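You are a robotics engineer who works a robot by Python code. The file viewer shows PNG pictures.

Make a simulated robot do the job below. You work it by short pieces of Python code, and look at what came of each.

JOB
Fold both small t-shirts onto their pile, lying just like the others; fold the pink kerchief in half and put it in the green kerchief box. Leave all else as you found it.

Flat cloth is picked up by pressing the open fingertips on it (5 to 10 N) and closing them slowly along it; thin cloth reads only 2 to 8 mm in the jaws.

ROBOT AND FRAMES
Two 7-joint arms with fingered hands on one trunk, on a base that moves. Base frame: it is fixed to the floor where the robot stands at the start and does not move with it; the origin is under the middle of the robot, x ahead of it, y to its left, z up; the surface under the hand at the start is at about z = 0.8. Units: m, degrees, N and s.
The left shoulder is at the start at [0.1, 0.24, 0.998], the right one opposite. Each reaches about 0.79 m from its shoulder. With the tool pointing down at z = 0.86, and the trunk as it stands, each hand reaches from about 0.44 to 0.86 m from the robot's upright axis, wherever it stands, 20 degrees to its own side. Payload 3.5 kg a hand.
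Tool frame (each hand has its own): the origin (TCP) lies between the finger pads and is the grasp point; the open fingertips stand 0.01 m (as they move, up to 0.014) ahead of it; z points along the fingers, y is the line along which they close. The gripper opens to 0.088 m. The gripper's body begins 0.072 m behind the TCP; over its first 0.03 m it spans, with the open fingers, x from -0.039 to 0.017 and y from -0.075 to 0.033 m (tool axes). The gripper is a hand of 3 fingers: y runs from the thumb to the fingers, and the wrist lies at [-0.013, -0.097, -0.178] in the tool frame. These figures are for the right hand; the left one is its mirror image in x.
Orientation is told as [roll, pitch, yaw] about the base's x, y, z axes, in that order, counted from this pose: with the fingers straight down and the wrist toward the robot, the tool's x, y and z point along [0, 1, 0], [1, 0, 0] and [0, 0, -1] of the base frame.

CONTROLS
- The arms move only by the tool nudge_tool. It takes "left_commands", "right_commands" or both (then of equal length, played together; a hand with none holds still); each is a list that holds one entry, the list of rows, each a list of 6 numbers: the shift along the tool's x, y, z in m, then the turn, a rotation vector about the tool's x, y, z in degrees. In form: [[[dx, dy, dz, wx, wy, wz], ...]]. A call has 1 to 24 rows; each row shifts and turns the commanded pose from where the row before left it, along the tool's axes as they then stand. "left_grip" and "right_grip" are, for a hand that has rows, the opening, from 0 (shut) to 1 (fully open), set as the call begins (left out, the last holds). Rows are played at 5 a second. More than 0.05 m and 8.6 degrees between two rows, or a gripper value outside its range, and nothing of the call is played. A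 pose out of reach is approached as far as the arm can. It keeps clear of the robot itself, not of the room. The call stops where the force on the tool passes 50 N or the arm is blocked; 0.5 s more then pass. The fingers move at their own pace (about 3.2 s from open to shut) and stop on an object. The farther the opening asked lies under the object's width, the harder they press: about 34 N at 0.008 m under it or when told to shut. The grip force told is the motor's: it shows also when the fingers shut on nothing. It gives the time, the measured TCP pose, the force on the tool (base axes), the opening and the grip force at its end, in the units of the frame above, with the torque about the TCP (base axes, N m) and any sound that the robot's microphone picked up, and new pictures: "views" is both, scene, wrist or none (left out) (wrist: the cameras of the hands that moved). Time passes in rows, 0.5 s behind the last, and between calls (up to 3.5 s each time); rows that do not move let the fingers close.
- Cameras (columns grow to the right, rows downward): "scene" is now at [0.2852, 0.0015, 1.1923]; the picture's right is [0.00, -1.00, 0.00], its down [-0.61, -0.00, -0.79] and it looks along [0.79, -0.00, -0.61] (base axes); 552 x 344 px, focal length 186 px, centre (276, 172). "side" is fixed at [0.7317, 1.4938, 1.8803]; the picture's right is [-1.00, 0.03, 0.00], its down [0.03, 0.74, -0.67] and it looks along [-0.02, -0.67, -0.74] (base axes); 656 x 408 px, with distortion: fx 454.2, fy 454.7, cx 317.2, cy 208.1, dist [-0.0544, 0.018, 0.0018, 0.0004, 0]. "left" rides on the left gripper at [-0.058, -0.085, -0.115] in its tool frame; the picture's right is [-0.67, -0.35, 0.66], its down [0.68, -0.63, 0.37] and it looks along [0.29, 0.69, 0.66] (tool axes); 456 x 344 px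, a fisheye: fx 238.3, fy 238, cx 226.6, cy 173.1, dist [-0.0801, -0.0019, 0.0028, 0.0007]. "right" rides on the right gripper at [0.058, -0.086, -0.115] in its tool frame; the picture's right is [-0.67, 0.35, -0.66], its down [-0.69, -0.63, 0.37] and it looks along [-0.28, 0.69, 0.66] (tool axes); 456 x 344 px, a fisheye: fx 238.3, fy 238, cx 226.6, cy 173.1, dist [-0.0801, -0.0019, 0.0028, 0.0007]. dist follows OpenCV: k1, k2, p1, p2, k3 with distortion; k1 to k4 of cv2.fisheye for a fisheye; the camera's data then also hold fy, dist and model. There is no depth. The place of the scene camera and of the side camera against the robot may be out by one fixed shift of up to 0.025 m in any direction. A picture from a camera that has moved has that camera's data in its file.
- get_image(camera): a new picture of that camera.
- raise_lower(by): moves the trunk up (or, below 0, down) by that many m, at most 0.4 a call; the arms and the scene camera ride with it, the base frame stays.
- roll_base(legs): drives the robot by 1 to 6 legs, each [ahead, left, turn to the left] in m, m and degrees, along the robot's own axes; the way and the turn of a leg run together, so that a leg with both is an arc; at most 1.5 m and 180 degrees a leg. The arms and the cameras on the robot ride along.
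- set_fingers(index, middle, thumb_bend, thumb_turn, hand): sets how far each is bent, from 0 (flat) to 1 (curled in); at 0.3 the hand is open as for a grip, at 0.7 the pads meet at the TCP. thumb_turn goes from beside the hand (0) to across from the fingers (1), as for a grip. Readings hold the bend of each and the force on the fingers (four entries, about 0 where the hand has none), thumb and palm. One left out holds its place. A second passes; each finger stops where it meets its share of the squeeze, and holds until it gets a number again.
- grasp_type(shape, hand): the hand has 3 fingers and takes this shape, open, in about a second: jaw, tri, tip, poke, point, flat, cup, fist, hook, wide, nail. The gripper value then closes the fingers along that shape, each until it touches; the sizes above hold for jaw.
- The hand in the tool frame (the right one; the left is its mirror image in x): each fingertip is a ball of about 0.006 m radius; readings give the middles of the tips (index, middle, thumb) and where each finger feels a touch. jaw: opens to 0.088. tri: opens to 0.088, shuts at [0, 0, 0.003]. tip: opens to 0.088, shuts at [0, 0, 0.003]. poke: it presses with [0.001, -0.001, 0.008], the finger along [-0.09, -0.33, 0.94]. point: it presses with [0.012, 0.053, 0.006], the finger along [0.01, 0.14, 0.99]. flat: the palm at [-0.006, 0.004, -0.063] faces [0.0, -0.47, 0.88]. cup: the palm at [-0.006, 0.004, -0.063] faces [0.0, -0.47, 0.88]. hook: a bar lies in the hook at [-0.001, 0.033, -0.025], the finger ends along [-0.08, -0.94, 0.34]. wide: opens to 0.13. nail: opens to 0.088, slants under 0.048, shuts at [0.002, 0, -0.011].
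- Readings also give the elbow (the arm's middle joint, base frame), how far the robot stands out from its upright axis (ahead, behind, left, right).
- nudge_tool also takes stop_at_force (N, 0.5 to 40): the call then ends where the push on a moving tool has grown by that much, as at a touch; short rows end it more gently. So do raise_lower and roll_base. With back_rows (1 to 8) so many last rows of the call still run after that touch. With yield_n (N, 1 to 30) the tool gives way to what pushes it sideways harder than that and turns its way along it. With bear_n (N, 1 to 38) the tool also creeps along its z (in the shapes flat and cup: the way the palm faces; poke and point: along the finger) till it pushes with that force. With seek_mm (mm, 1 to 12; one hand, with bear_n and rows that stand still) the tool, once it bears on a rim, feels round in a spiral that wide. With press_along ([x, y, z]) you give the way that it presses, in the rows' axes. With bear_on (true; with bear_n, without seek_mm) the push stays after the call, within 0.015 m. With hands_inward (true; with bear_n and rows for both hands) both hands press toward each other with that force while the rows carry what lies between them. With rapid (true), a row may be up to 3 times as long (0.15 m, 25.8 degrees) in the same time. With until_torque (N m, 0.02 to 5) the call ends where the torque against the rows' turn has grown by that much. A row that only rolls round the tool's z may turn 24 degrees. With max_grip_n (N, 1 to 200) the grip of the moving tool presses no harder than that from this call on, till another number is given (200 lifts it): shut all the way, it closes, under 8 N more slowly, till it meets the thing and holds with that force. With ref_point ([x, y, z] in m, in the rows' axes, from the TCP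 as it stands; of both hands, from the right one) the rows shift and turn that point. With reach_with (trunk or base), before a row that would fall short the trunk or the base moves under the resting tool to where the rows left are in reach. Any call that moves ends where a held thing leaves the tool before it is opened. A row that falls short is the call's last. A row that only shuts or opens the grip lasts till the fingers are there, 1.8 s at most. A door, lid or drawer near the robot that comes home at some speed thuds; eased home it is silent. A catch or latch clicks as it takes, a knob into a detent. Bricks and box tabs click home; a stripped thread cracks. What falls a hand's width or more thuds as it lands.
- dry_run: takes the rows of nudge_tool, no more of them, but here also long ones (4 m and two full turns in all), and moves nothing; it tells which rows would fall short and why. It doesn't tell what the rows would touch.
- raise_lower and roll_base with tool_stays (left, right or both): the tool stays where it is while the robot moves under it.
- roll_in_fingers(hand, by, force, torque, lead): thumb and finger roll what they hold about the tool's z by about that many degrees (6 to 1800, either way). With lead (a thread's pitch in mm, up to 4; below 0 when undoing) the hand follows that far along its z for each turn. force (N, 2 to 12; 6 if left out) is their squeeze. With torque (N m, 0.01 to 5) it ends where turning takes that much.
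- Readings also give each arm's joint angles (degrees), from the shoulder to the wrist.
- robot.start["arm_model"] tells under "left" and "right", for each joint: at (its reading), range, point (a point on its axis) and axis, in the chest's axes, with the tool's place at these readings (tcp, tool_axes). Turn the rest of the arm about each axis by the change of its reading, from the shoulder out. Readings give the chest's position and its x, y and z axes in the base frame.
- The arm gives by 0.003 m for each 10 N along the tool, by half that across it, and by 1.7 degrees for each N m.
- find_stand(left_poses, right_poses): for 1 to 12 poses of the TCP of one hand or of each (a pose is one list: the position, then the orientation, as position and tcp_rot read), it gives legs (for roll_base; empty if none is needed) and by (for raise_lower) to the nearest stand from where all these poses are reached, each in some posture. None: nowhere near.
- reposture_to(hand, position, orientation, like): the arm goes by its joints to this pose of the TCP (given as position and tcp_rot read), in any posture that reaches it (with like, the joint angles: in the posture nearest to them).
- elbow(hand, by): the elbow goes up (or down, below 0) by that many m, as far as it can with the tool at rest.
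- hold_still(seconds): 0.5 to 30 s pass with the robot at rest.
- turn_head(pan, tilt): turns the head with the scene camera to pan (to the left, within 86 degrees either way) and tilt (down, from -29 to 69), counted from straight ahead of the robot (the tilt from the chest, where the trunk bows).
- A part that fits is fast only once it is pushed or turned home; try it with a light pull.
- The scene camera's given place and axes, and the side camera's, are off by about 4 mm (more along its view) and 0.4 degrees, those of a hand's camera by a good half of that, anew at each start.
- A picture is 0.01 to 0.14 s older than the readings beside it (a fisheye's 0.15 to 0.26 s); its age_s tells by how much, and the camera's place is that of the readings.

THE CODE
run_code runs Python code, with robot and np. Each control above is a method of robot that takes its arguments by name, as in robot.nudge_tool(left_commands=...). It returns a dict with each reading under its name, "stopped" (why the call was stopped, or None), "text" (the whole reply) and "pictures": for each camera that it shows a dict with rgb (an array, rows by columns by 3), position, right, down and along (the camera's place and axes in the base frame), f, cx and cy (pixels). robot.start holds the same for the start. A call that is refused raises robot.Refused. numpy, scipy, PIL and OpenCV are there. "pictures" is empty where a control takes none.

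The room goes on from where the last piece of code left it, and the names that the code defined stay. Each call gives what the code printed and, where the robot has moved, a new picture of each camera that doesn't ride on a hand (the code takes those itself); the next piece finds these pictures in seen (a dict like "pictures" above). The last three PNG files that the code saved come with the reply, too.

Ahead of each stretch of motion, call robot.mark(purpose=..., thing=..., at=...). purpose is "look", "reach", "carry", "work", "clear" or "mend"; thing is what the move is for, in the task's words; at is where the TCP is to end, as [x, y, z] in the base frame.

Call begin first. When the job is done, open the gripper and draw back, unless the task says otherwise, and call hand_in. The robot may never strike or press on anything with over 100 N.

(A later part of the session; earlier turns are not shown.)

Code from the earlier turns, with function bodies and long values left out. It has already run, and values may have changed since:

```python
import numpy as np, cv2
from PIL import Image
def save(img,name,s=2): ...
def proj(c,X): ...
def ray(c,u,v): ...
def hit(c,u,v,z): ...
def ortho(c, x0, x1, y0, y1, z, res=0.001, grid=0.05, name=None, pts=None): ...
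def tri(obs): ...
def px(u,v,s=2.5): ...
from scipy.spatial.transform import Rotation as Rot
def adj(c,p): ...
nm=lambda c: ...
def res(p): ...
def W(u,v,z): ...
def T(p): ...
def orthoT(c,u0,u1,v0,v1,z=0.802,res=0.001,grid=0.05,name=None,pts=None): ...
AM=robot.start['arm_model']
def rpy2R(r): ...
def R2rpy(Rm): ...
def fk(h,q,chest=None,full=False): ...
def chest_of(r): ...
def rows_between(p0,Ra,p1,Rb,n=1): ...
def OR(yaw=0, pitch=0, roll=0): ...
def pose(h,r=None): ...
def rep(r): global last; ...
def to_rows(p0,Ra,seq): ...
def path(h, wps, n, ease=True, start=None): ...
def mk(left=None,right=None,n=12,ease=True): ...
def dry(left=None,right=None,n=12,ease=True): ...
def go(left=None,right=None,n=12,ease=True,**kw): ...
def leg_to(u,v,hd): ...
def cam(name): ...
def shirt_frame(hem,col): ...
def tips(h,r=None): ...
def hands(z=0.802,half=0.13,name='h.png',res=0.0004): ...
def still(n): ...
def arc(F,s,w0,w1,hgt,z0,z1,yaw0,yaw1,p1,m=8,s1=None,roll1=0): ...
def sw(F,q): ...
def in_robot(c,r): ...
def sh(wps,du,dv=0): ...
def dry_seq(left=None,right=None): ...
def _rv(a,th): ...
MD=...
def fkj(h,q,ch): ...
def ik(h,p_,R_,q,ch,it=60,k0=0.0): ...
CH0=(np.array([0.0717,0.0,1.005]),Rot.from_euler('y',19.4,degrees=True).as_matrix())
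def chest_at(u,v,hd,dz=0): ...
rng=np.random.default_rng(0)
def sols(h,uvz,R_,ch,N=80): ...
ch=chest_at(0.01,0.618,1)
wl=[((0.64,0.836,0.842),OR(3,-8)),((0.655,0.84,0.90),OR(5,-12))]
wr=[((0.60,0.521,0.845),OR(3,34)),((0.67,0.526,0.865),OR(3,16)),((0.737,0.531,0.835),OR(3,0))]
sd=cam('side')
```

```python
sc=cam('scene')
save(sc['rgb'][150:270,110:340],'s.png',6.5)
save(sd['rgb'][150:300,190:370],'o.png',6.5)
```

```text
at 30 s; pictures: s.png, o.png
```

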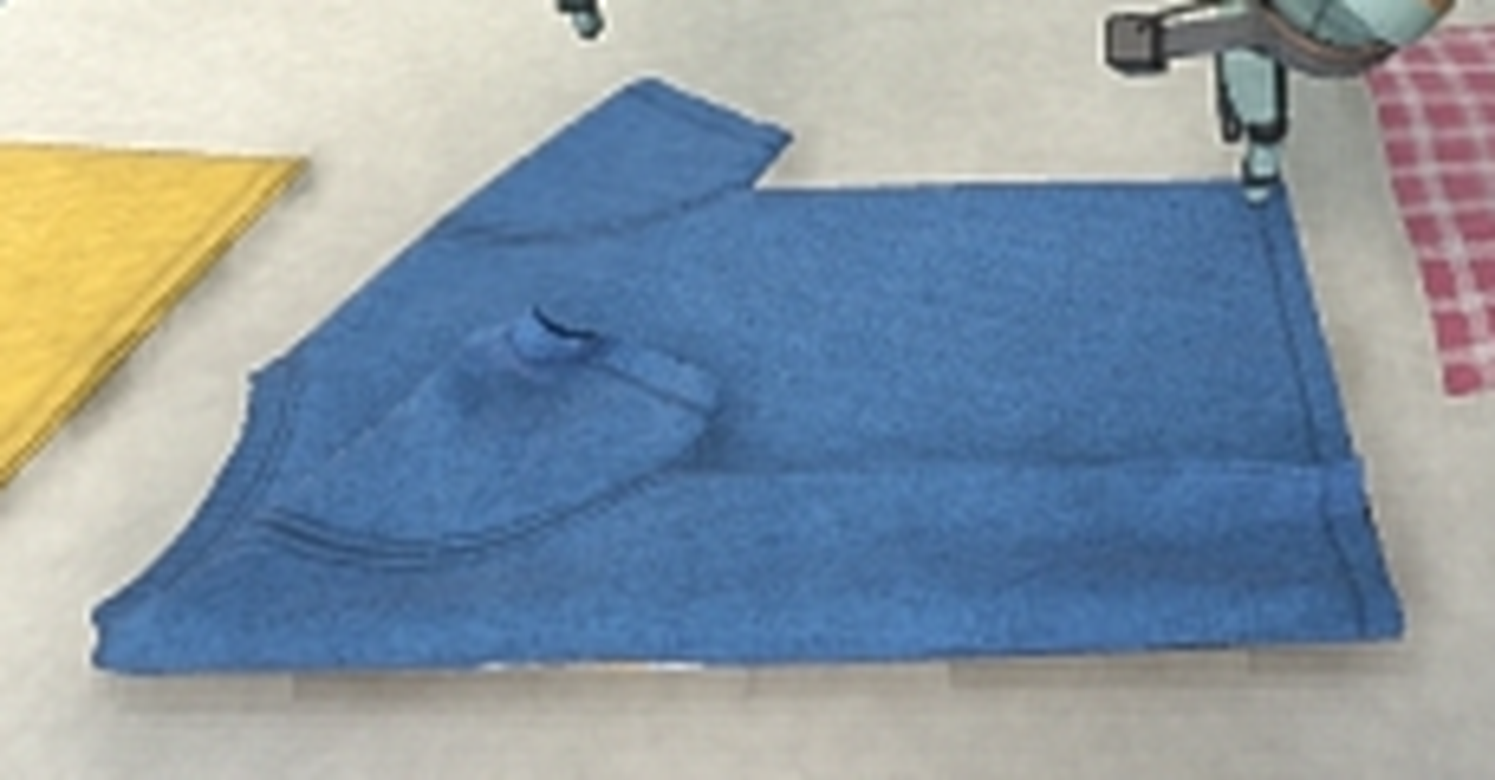

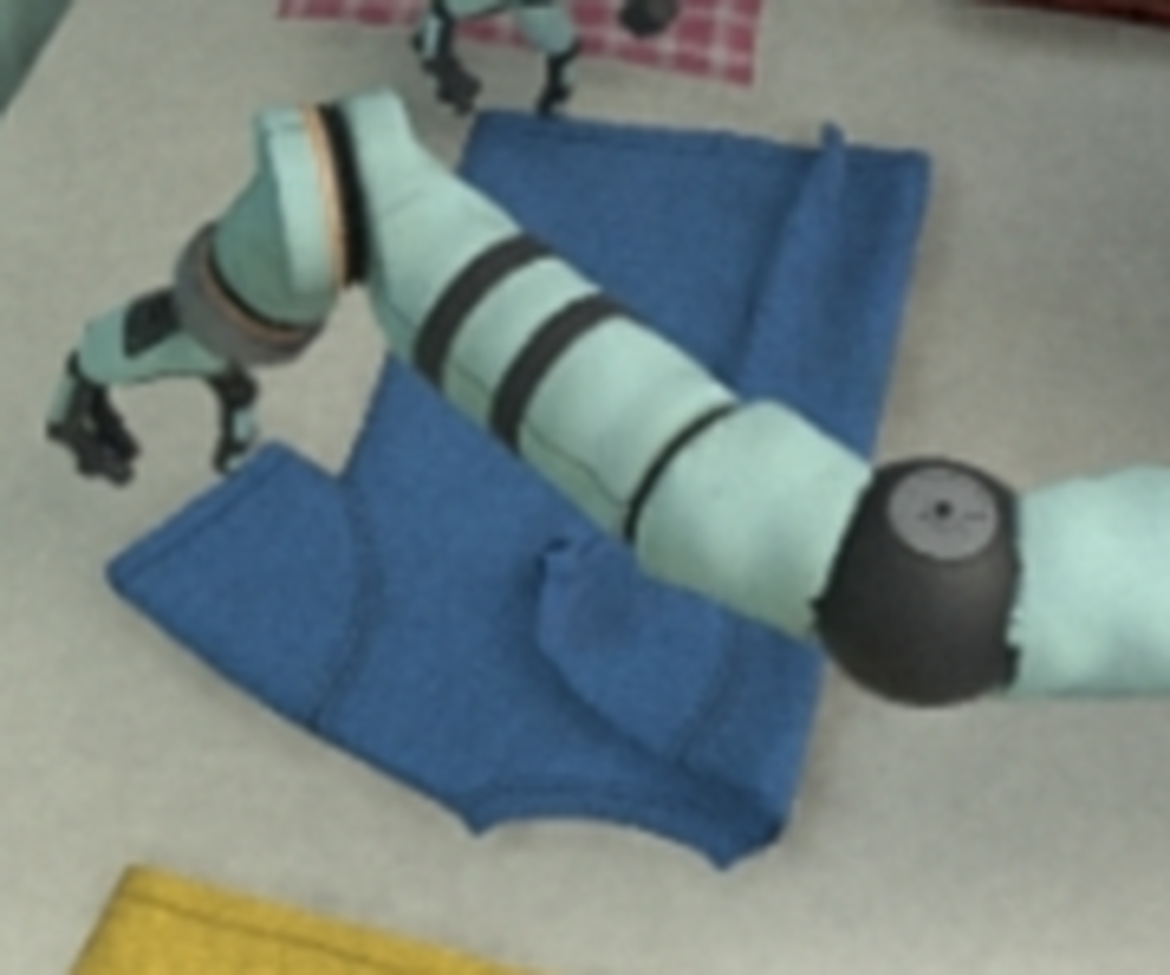

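```python
def pinch(left=None,right=None,n=2,F=6.5,hold=3,close=8):
    kw=mk(left,right,n)
    for k in kw: kw[k][0]+=still(hold)[0]
    r=robot.nudge_tool(**kw,bear_n=F); rep(r)
    hs=[k.split('_')[0] for k in kw]
    for h in hs: print(h,'tips',T(tips(h)).round(4).tolist())
    kw={}
    for h in hs: kw[h+'_commands']=still(close); kw[h+'_grip']=0
    return rep(robot.nudge_tool(**kw,bear_n=F))
r=go([((0.799,0.845,0.822),OR(10))],[((0.733,0.529,0.822),OR(3))],4)
r=pinch([((0.799,0.845,0.814),OR(10))],[((0.733,0.529,0.814),OR(3))],1)
cl,cr=hands()
sd=cam('side'); orthoT(sd,0.4,0.92,0.42,1.02,res=0.0007,name='s.png');
```

```text
t 32.0 stopped: None
  left uvz [0.7982 0.8446 0.8213] rpy [ 0.1  0.1 10. ] F [-2.7, -1.1, 1.2] w 0.0334 gf 0.0 ff [0.0, 0.1, 0.1, 0.0, 0.0, 0.0] q [100.4, 43.9, -69.2, 50.6, 83.5, -72.9, 63.6] elb [0.43 0.94 1.  ]
  right uvz [0.7327 0.5294 0.8223] rpy [0.  0.1 2.6] F [0.0, 1.0, 0.1] w 0.0319 gf 0.0 ff [0.1, 0.1, 0.0, 0.0, 0.0, 0.1] q [110.4, 46.1, -87.7, 75.3, -130.9, 69.4, -137.5] elb [0.44 0.31 1.05]
  base uv [0.0103 0.618 ] head 1.1 chest [0.086 0.618 1.004] [-0.096, 0.358]
  > left joints allow a turn about the tool's z of: [40.0, -40.0]
  > right joints allow a turn about the tool's z of: [70.0, -20.0]
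t 33.4 stopped: None
  left uvz [0.7988 0.8454 0.8112] rpy [ 0.1  0.  10. ] F [-2.1, -1.0, -0.3] w 0.0334 gf 0.1 ff [0.1, 0.0, 0.0, 0.1, 0.0, 0.0] q [99.5, 43.1, -69.3, 49.4, 82.7, -71.4, 62.8] elb [0.43 0.94 1.  ]
  right uvz [0.7322 0.5294 0.8108] rpy [0.  0.1 3.1] F [0.1, -1.2, 7.5] w 0.0306 gf 0.1 ff [0.0, 0.1, 0.0, 0.1, 0.0, 0.0] q [109.1, 45.6, -87.8, 74.9, -131.3, 68.0, -137.1] elb [0.44 0.31 1.04]
  base uv [0.0103 0.618 ] head 1.1 chest [0.084 0.618 1.004] [-0.096, 0.358]
  > left joints allow a turn about the tool's z of: [40.0, -40.0]
  > right joints allow a turn about the tool's z of: [70.0, -20.0]
left tips [[0.8224, 0.8445, 0.8087], [0.8202, 0.8577, 0.8079], [0.7764, 0.8412, 0.8088]]
right tips [[0.754, 0.5354, 0.8081], [0.7554, 0.521, 0.8079], [0.7105, 0.5282, 0.8088]]
t 37.1 stopped: None
  left uvz [0.7986 0.8451 0.809 ] rpy [ 0.1 -0.1 10.1] F [-3.9, -0.4, 7.5] w 0.0 gf 34.1 ff [0.0, 0.1, 0.1, 0.0, 0.1, 0.0] q [99.2, 42.7, -69.2, 49.0, 82.3, -71.0, 62.7] elb [0.43 0.94 0.99]
  right uvz [0.7321 0.5294 0.8114] rpy [0.1 0.1 3.1] F [1.8, 1.2, 6.3] w 0.0 gf 33.8 ff [0.0, 0.0, 0.0, 0.1, 0.1, 0.0] q [109.1, 45.5, -87.8, 74.7, -131.2, 67.9, -137.2] elb [0.44 0.31 1.04]
  base uv [0.0103 0.618 ] head 1.1 chest [0.083 0.618 1.004] [-0.096, 0.358]
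  > left joints allow a turn about the tool's z of: [40.0, -30.0]
  > right joints allow a turn about the tool's z of: [70.0, -20.0]
at 37 s; pictures: scene, side, h.png, o.png, s.png
```

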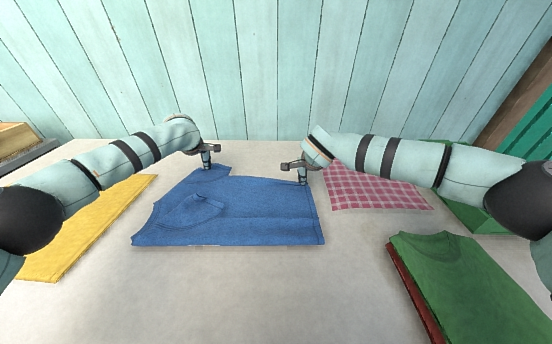

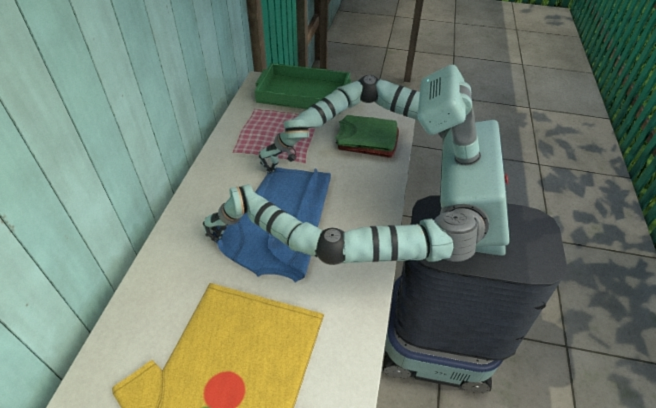

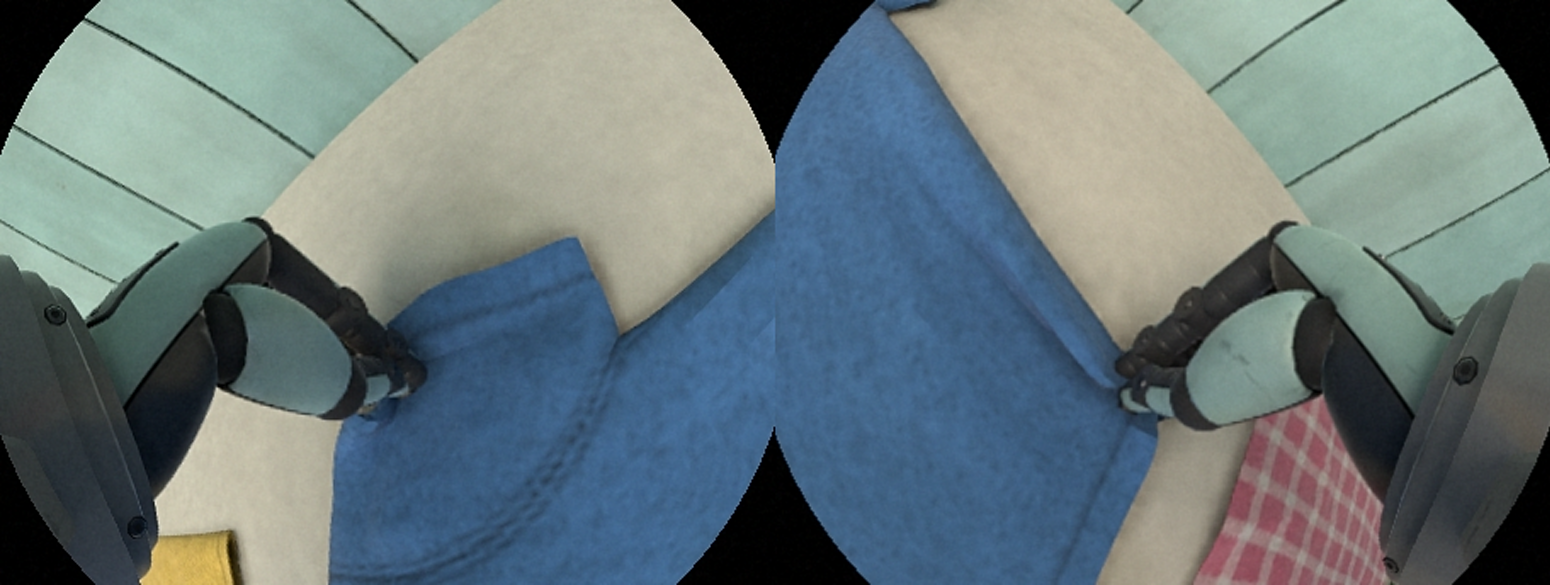

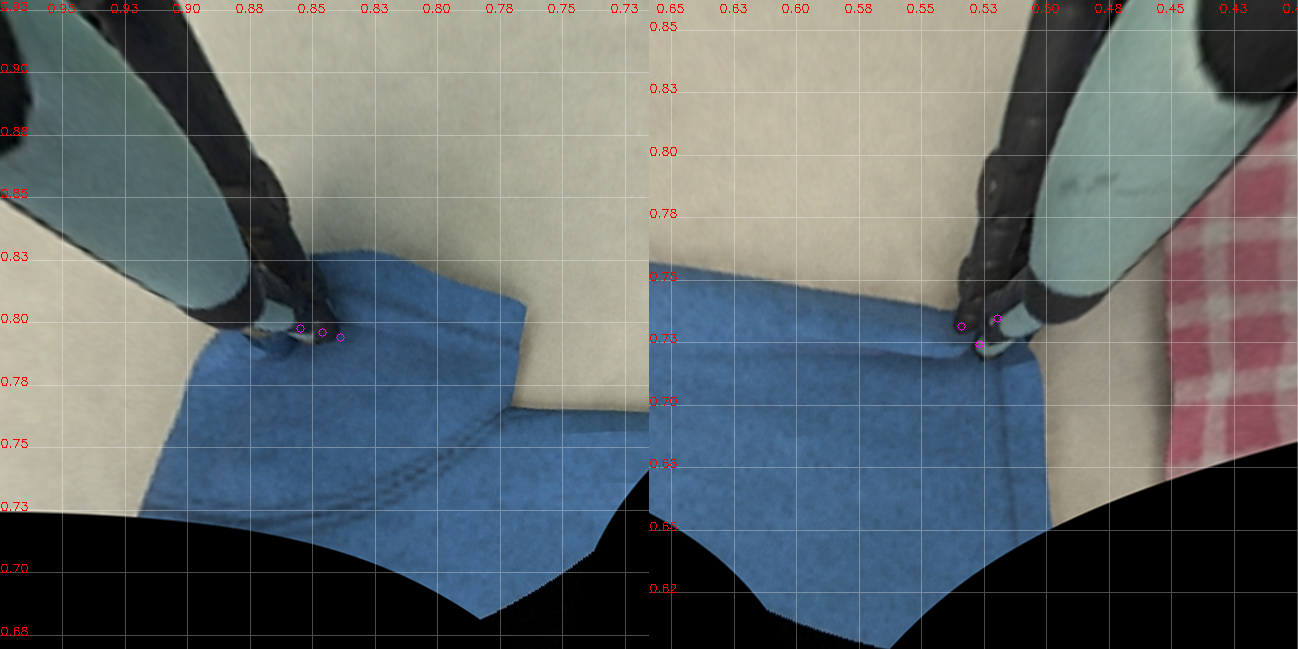

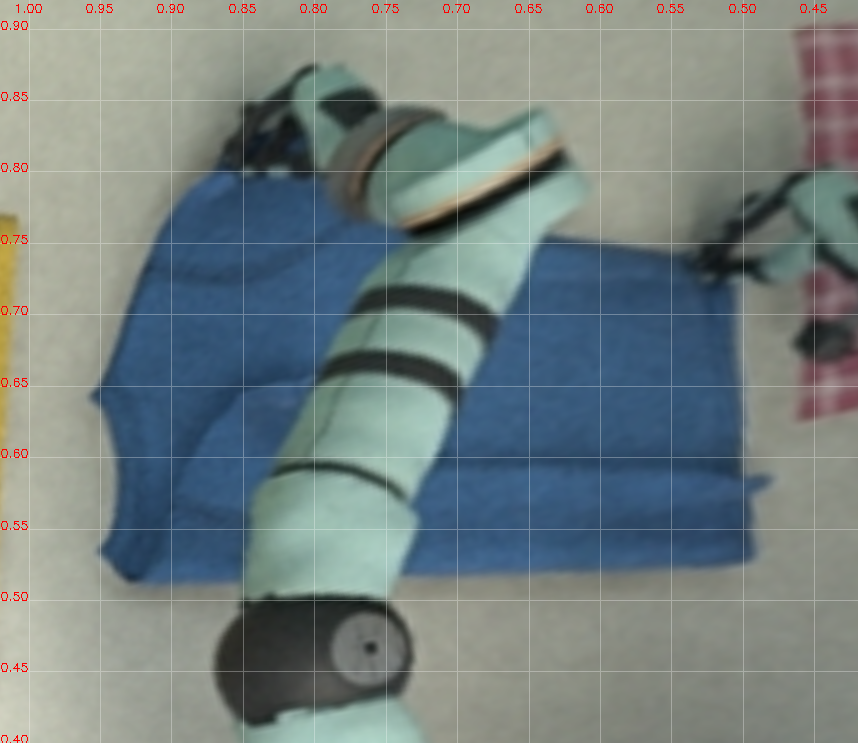

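```python
B=shirt_frame((0.607,0.499),(0.589,0.947))
sl_,wl_=sw(B,T(pose('left')[0])); sr_,wr_=sw(B,T(pose('right')[0])); print(sl_,wl_,sr_,wr_)
wl=arc(B,sl_,wl_,0.0,0.085,0.810,0.835,10,3,-25)
wr=arc(B,sr_,wr_,0.060,0.03,0.812,0.826,3,3,-28)
if dry(wl,wr,16):
    robot.mark(purpose='work',thing='blue t-shirt, fold the far side in',at=[float(x) for x in W(*wl[-1][0])])
    r=go(wl[:3],wr[:3],6)
cl,cr=hands()
```

```text
0.3381 0.2053 0.0254 0.1262
right hand would fall short: row 13, 14, 15 (row 13: joint 5 at its end (1 is at the shoulder); short by 0.004 m and 1.0 degrees; another posture of the arm reaches the last pose; with reach_with the robot looks for a place from which the rows are in reach)
at 37 s; pictures: scene, side, h.png, o.png
```

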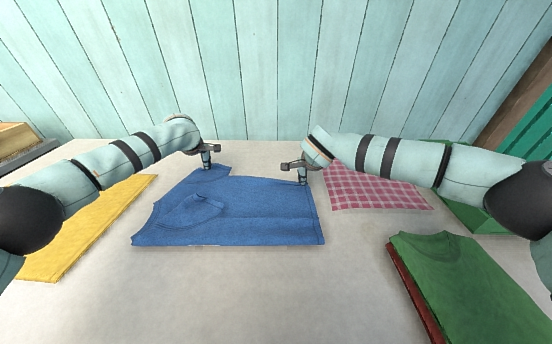

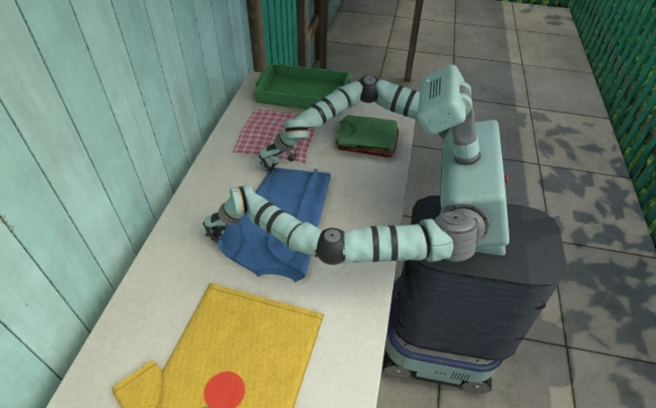

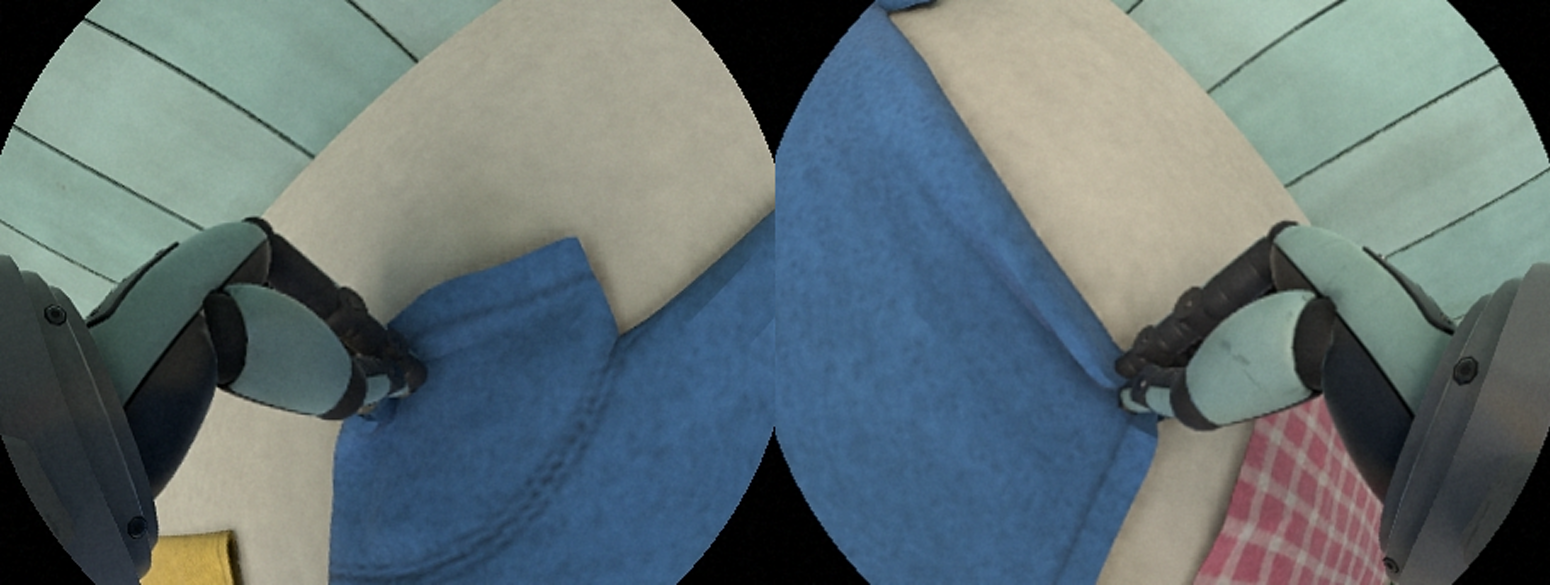

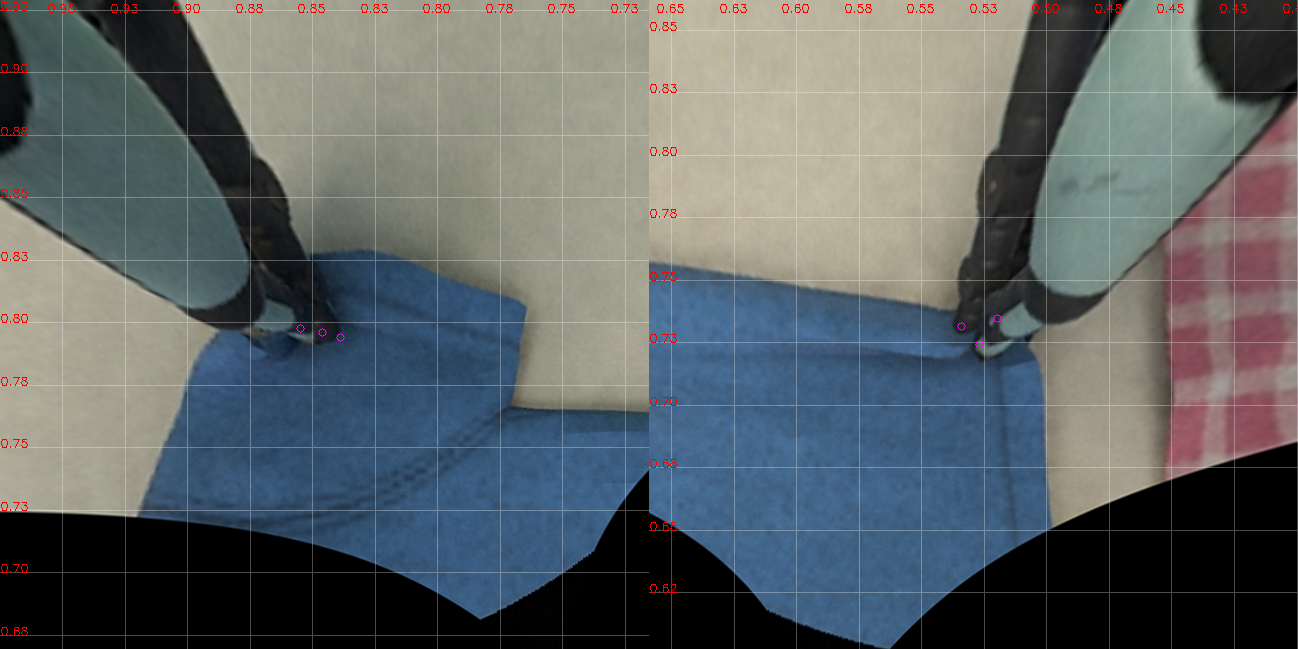

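```python
for pr in(-24,-20,-16):
    wr=arc(B,sr_,wr_,0.060,0.03,0.812,0.826,3,3,pr)
    ok=dry(wl,wr,16)
    if ok: break
print(pr)
if ok:
    robot.mark(purpose='work',thing='blue t-shirt, fold the far side in',at=[float(x) for x in W(*wl[-1][0])])
    r=go(wl[:3],wr[:3],6)
cl,cr=hands()
```

```text
right hand would fall short: row 15 (row 15: joint 5 at its end (1 is at the shoulder); short by 0.003 m and 1.0 degrees; another posture of the arm reaches the last pose; with reach_with the robot looks for a place from which the rows are in reach)
every row is in reach
-20
t 39.8 stopped: None
  left uvz [0.7366 0.8424 0.8954] rpy [-0.4 -9.1  7.6] F [-2.4, -1.4, -0.6] w 0.0 gf 34.2 ff [0.0, 0.0, 0.0, 0.0, 0.0, 0.0] q [100.3, 61.7, -67.0, 85.7, 78.6, -80.5, 82.6] elb [0.39 1.02 1.03]
  right uvz [0.712  0.5288 0.842 ] rpy [-0.2 -7.7  3. ] F [1.0, 0.2, 1.7] w 0.0 gf 34.1 ff [0.0, 0.0, 0.1, 0.1, 0.0, 0.0] q [111.8, 52.0, -89.0, 89.6, -142.6, 70.1, -125.0] elb [0.43 0.28 1.06]
  base uv [0.0103 0.618 ] head 1.1 chest [0.085 0.618 1.004] [-0.096, 0.358]
  > left joints allow a turn about the tool's z of: [90.0, -90.0]
  > right joints allow a turn about the tool's z of: [100.0, -30.0]
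at 40 s; pictures: scene, side, h.png, o.png
```

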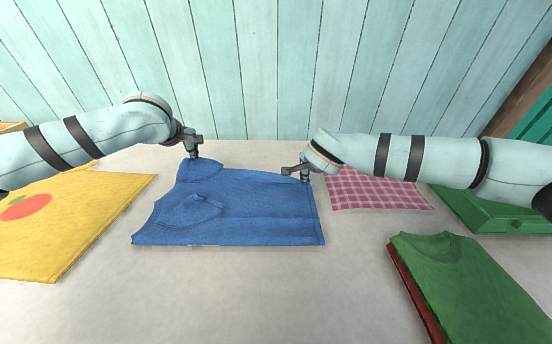

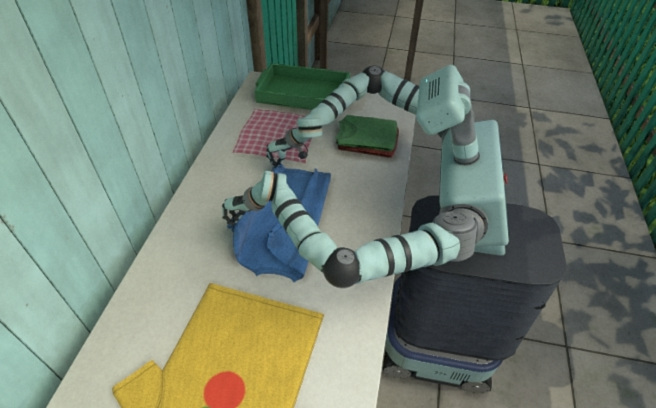

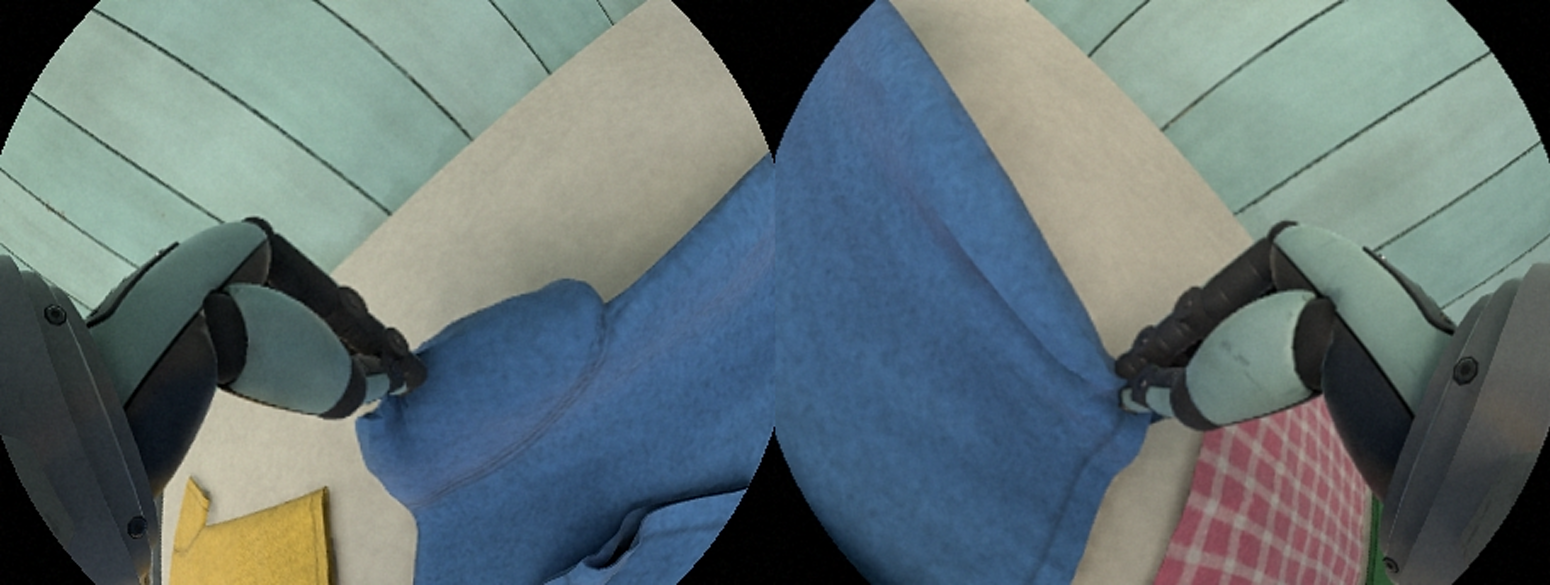

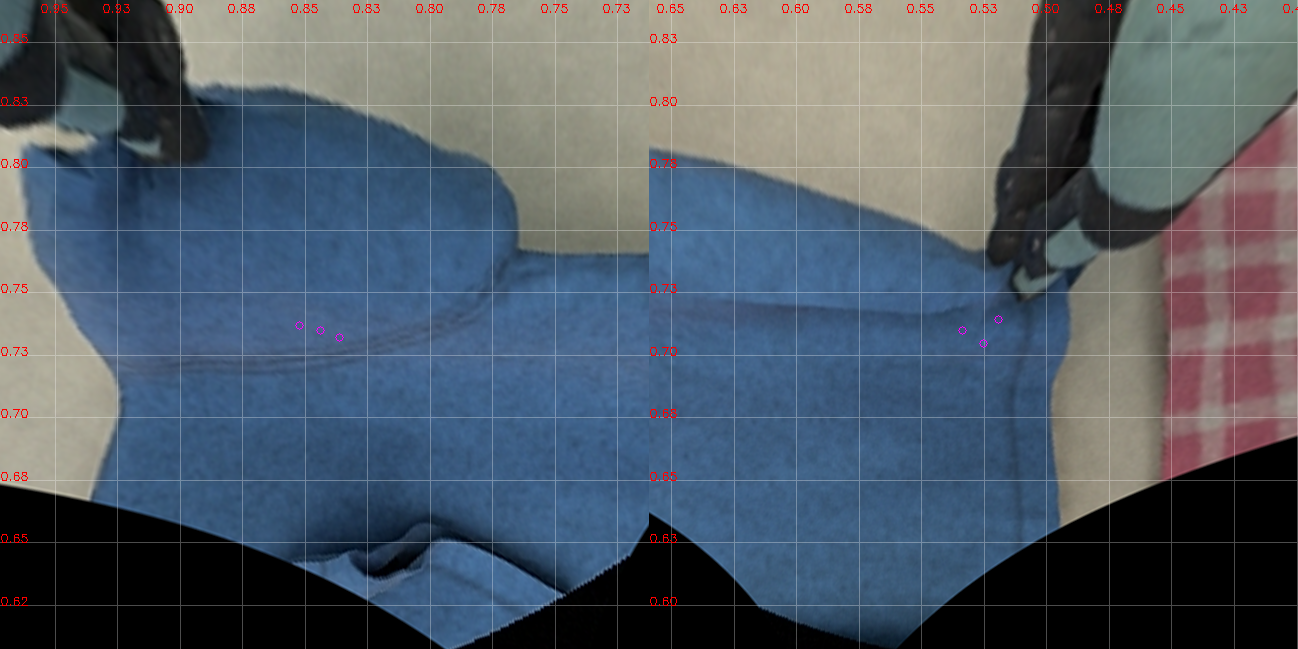

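```python
r=go(wl[3:],wr[3:],9)
cl,cr=hands()
sd=cam('side'); sc=cam('scene')
Image.fromarray(np.hstack([orthoT(sd,0.45,0.8,0.45,1.0,res=0.0007),orthoT(adj(sc,np.zeros(6)),0.45,0.8,0.45,1.0,res=0.0007)])).save('s.png')
```

```text
t 42.1 stopped: None
  left uvz [0.592  0.8387 0.8344] rpy [  0.1 -25.2   2.9] F [-2.8, -0.6, 0.7] w 0.0 gf 33.8 ff [0.0, 0.1, 0.1, 0.1, 0.1, 0.0] q [84.3, 79.4, -71.3, 132.6, 45.4, -86.2, 117.7] elb [0.31 1.1  1.01]
  right uvz [0.6658 0.5267 0.8266] rpy [  0.2 -20.    3. ] F [0.6, 0.9, -1.2] w 0.0 gf 34.1 ff [0.1, 0.0, 0.0, 0.1, 0.1, 0.1] q [125.8, 54.0, -114.7, 109.7, -164.2, 67.0, -86.8] elb [0.41 0.28 1.12]
  base uv [0.0103 0.618 ] head 1.1 chest [0.085 0.619 1.004] [-0.096, 0.358]
  > left joints allow a turn about the tool's z of: [50.0, -40.0]
  > right joints allow a turn about the tool's z of: [320.0, -190.0]
at 42 s; pictures: scene, side, h.png, o.png, s.png
```

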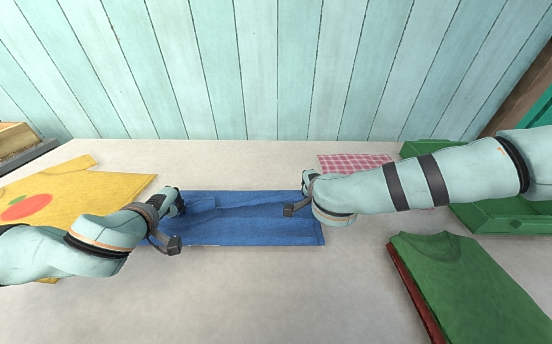

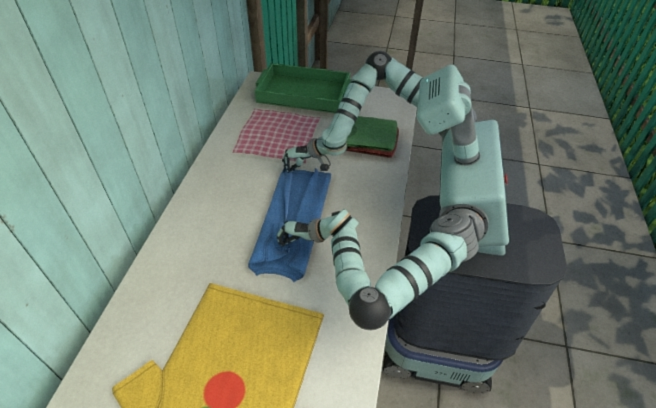

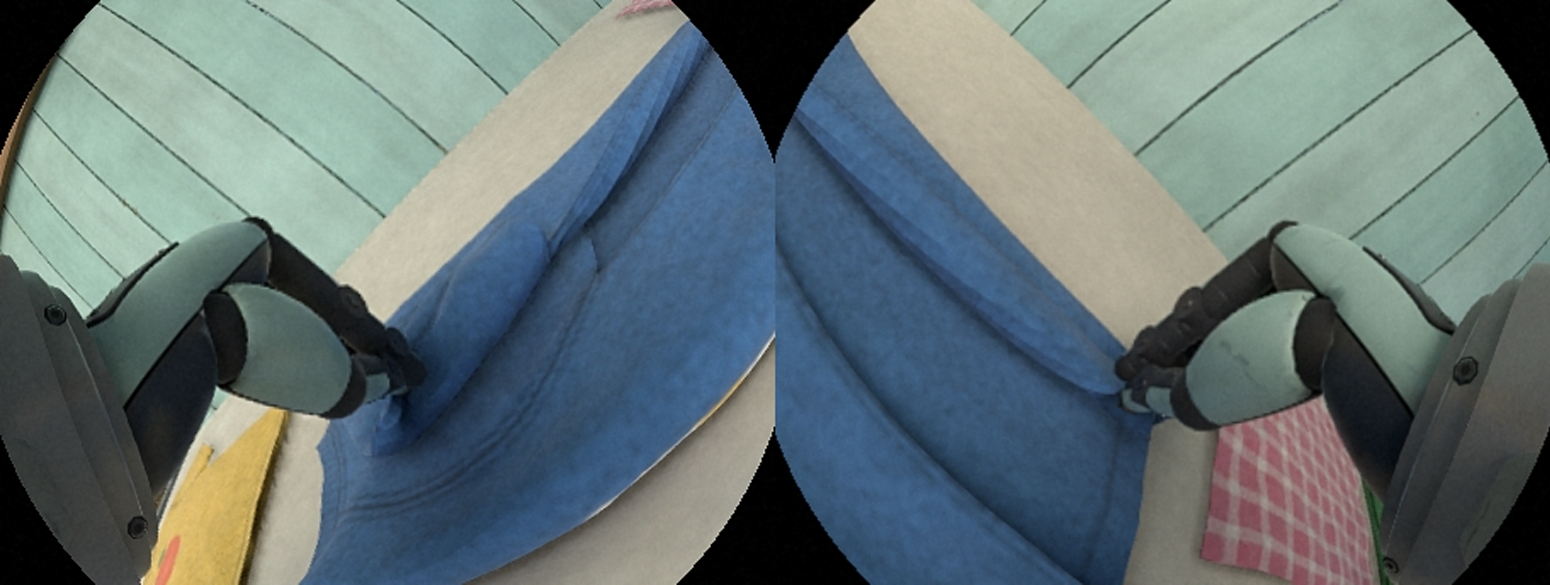

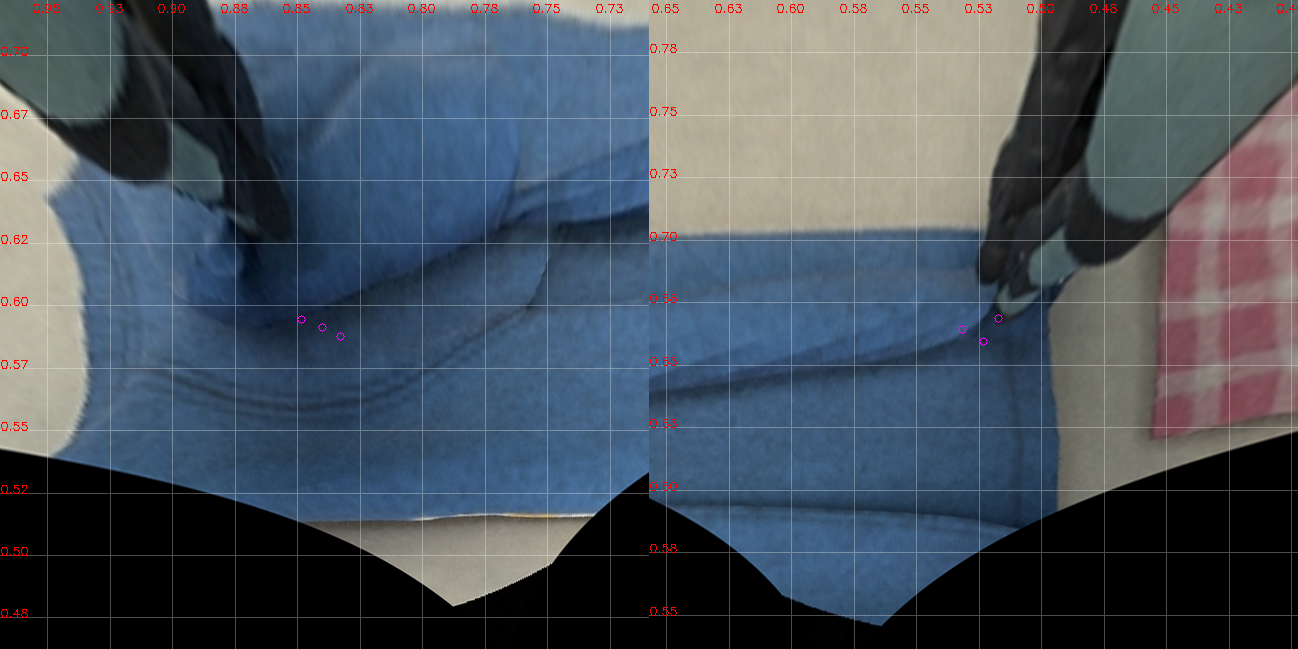

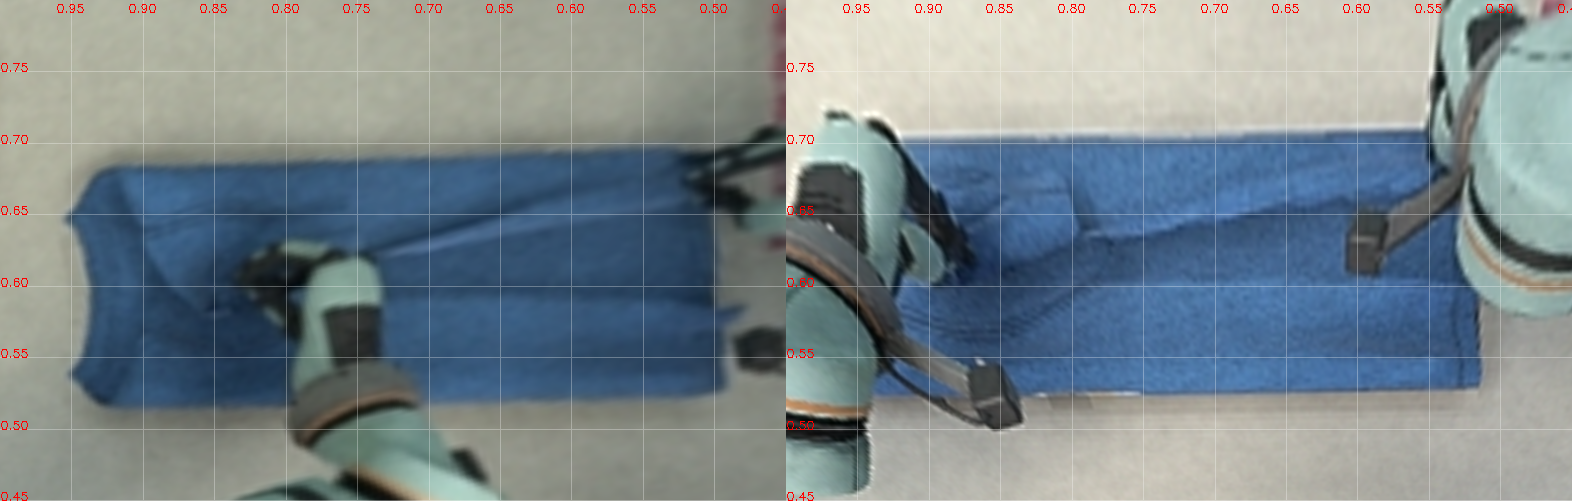

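```python
robot.mark(purpose='clear',thing='blue t-shirt',at=[float(x) for x in W(0.55,0.838,0.85)])
wl=[((0.592,0.8387,0.836),OR(3,-23),2),((0.58,0.838,0.838),OR(3,-18),4),((0.555,0.837,0.842),OR(3,-8),6)]
wr=[((0.666,0.5267,0.828),OR(3,-17),2),((0.653,0.526,0.829),OR(3,-12),4),((0.625,0.525,0.832),OR(3,-3),6)]
if dry(wl,wr,9,False): r=go(wl,wr,9,False,left_grip=0.33,right_grip=0.33)
cl,cr=hands()
sd=cam('side'); sc=cam('scene')
save(sd['rgb'][150:300,210:390],'s.png',6.5)
```

```text
every row is in reach
t 44.6 stopped: None
  left uvz [0.5555 0.8371 0.8414] rpy [ 0.2 -7.7  2.9] F [-1.8, -1.0, 1.7] w 0.0295 gf 0.1 ff [0.0, 0.1, 0.0, 0.1, 0.0, 0.0] q [92.1, 82.2, -69.9, 132.1, 74.0, -87.3, 108.6] elb [0.31 1.1  1.04]
  right uvz [0.6247 0.5252 0.8314] rpy [ 0.  -2.9  3. ] F [0.1, 0.7, -0.1] w 0.03 gf 0.1 ff [0.0, 0.0, 0.0, 0.0, 0.0, 0.0] q [130.4, 55.9, -113.1, 109.0, -134.7, 62.6, -103.8] elb [0.4  0.28 1.14]
  base uv [0.0103 0.618 ] head 1.1 chest [0.084 0.618 1.004] [-0.096, 0.358]
  > left joints allow a turn about the tool's z of: [150.0, -40.0]
  > right joints allow a turn about the tool's z of: [310.0, -40.0]
at 45 s; pictures: scene, side, h.png, o.png, s.png
```

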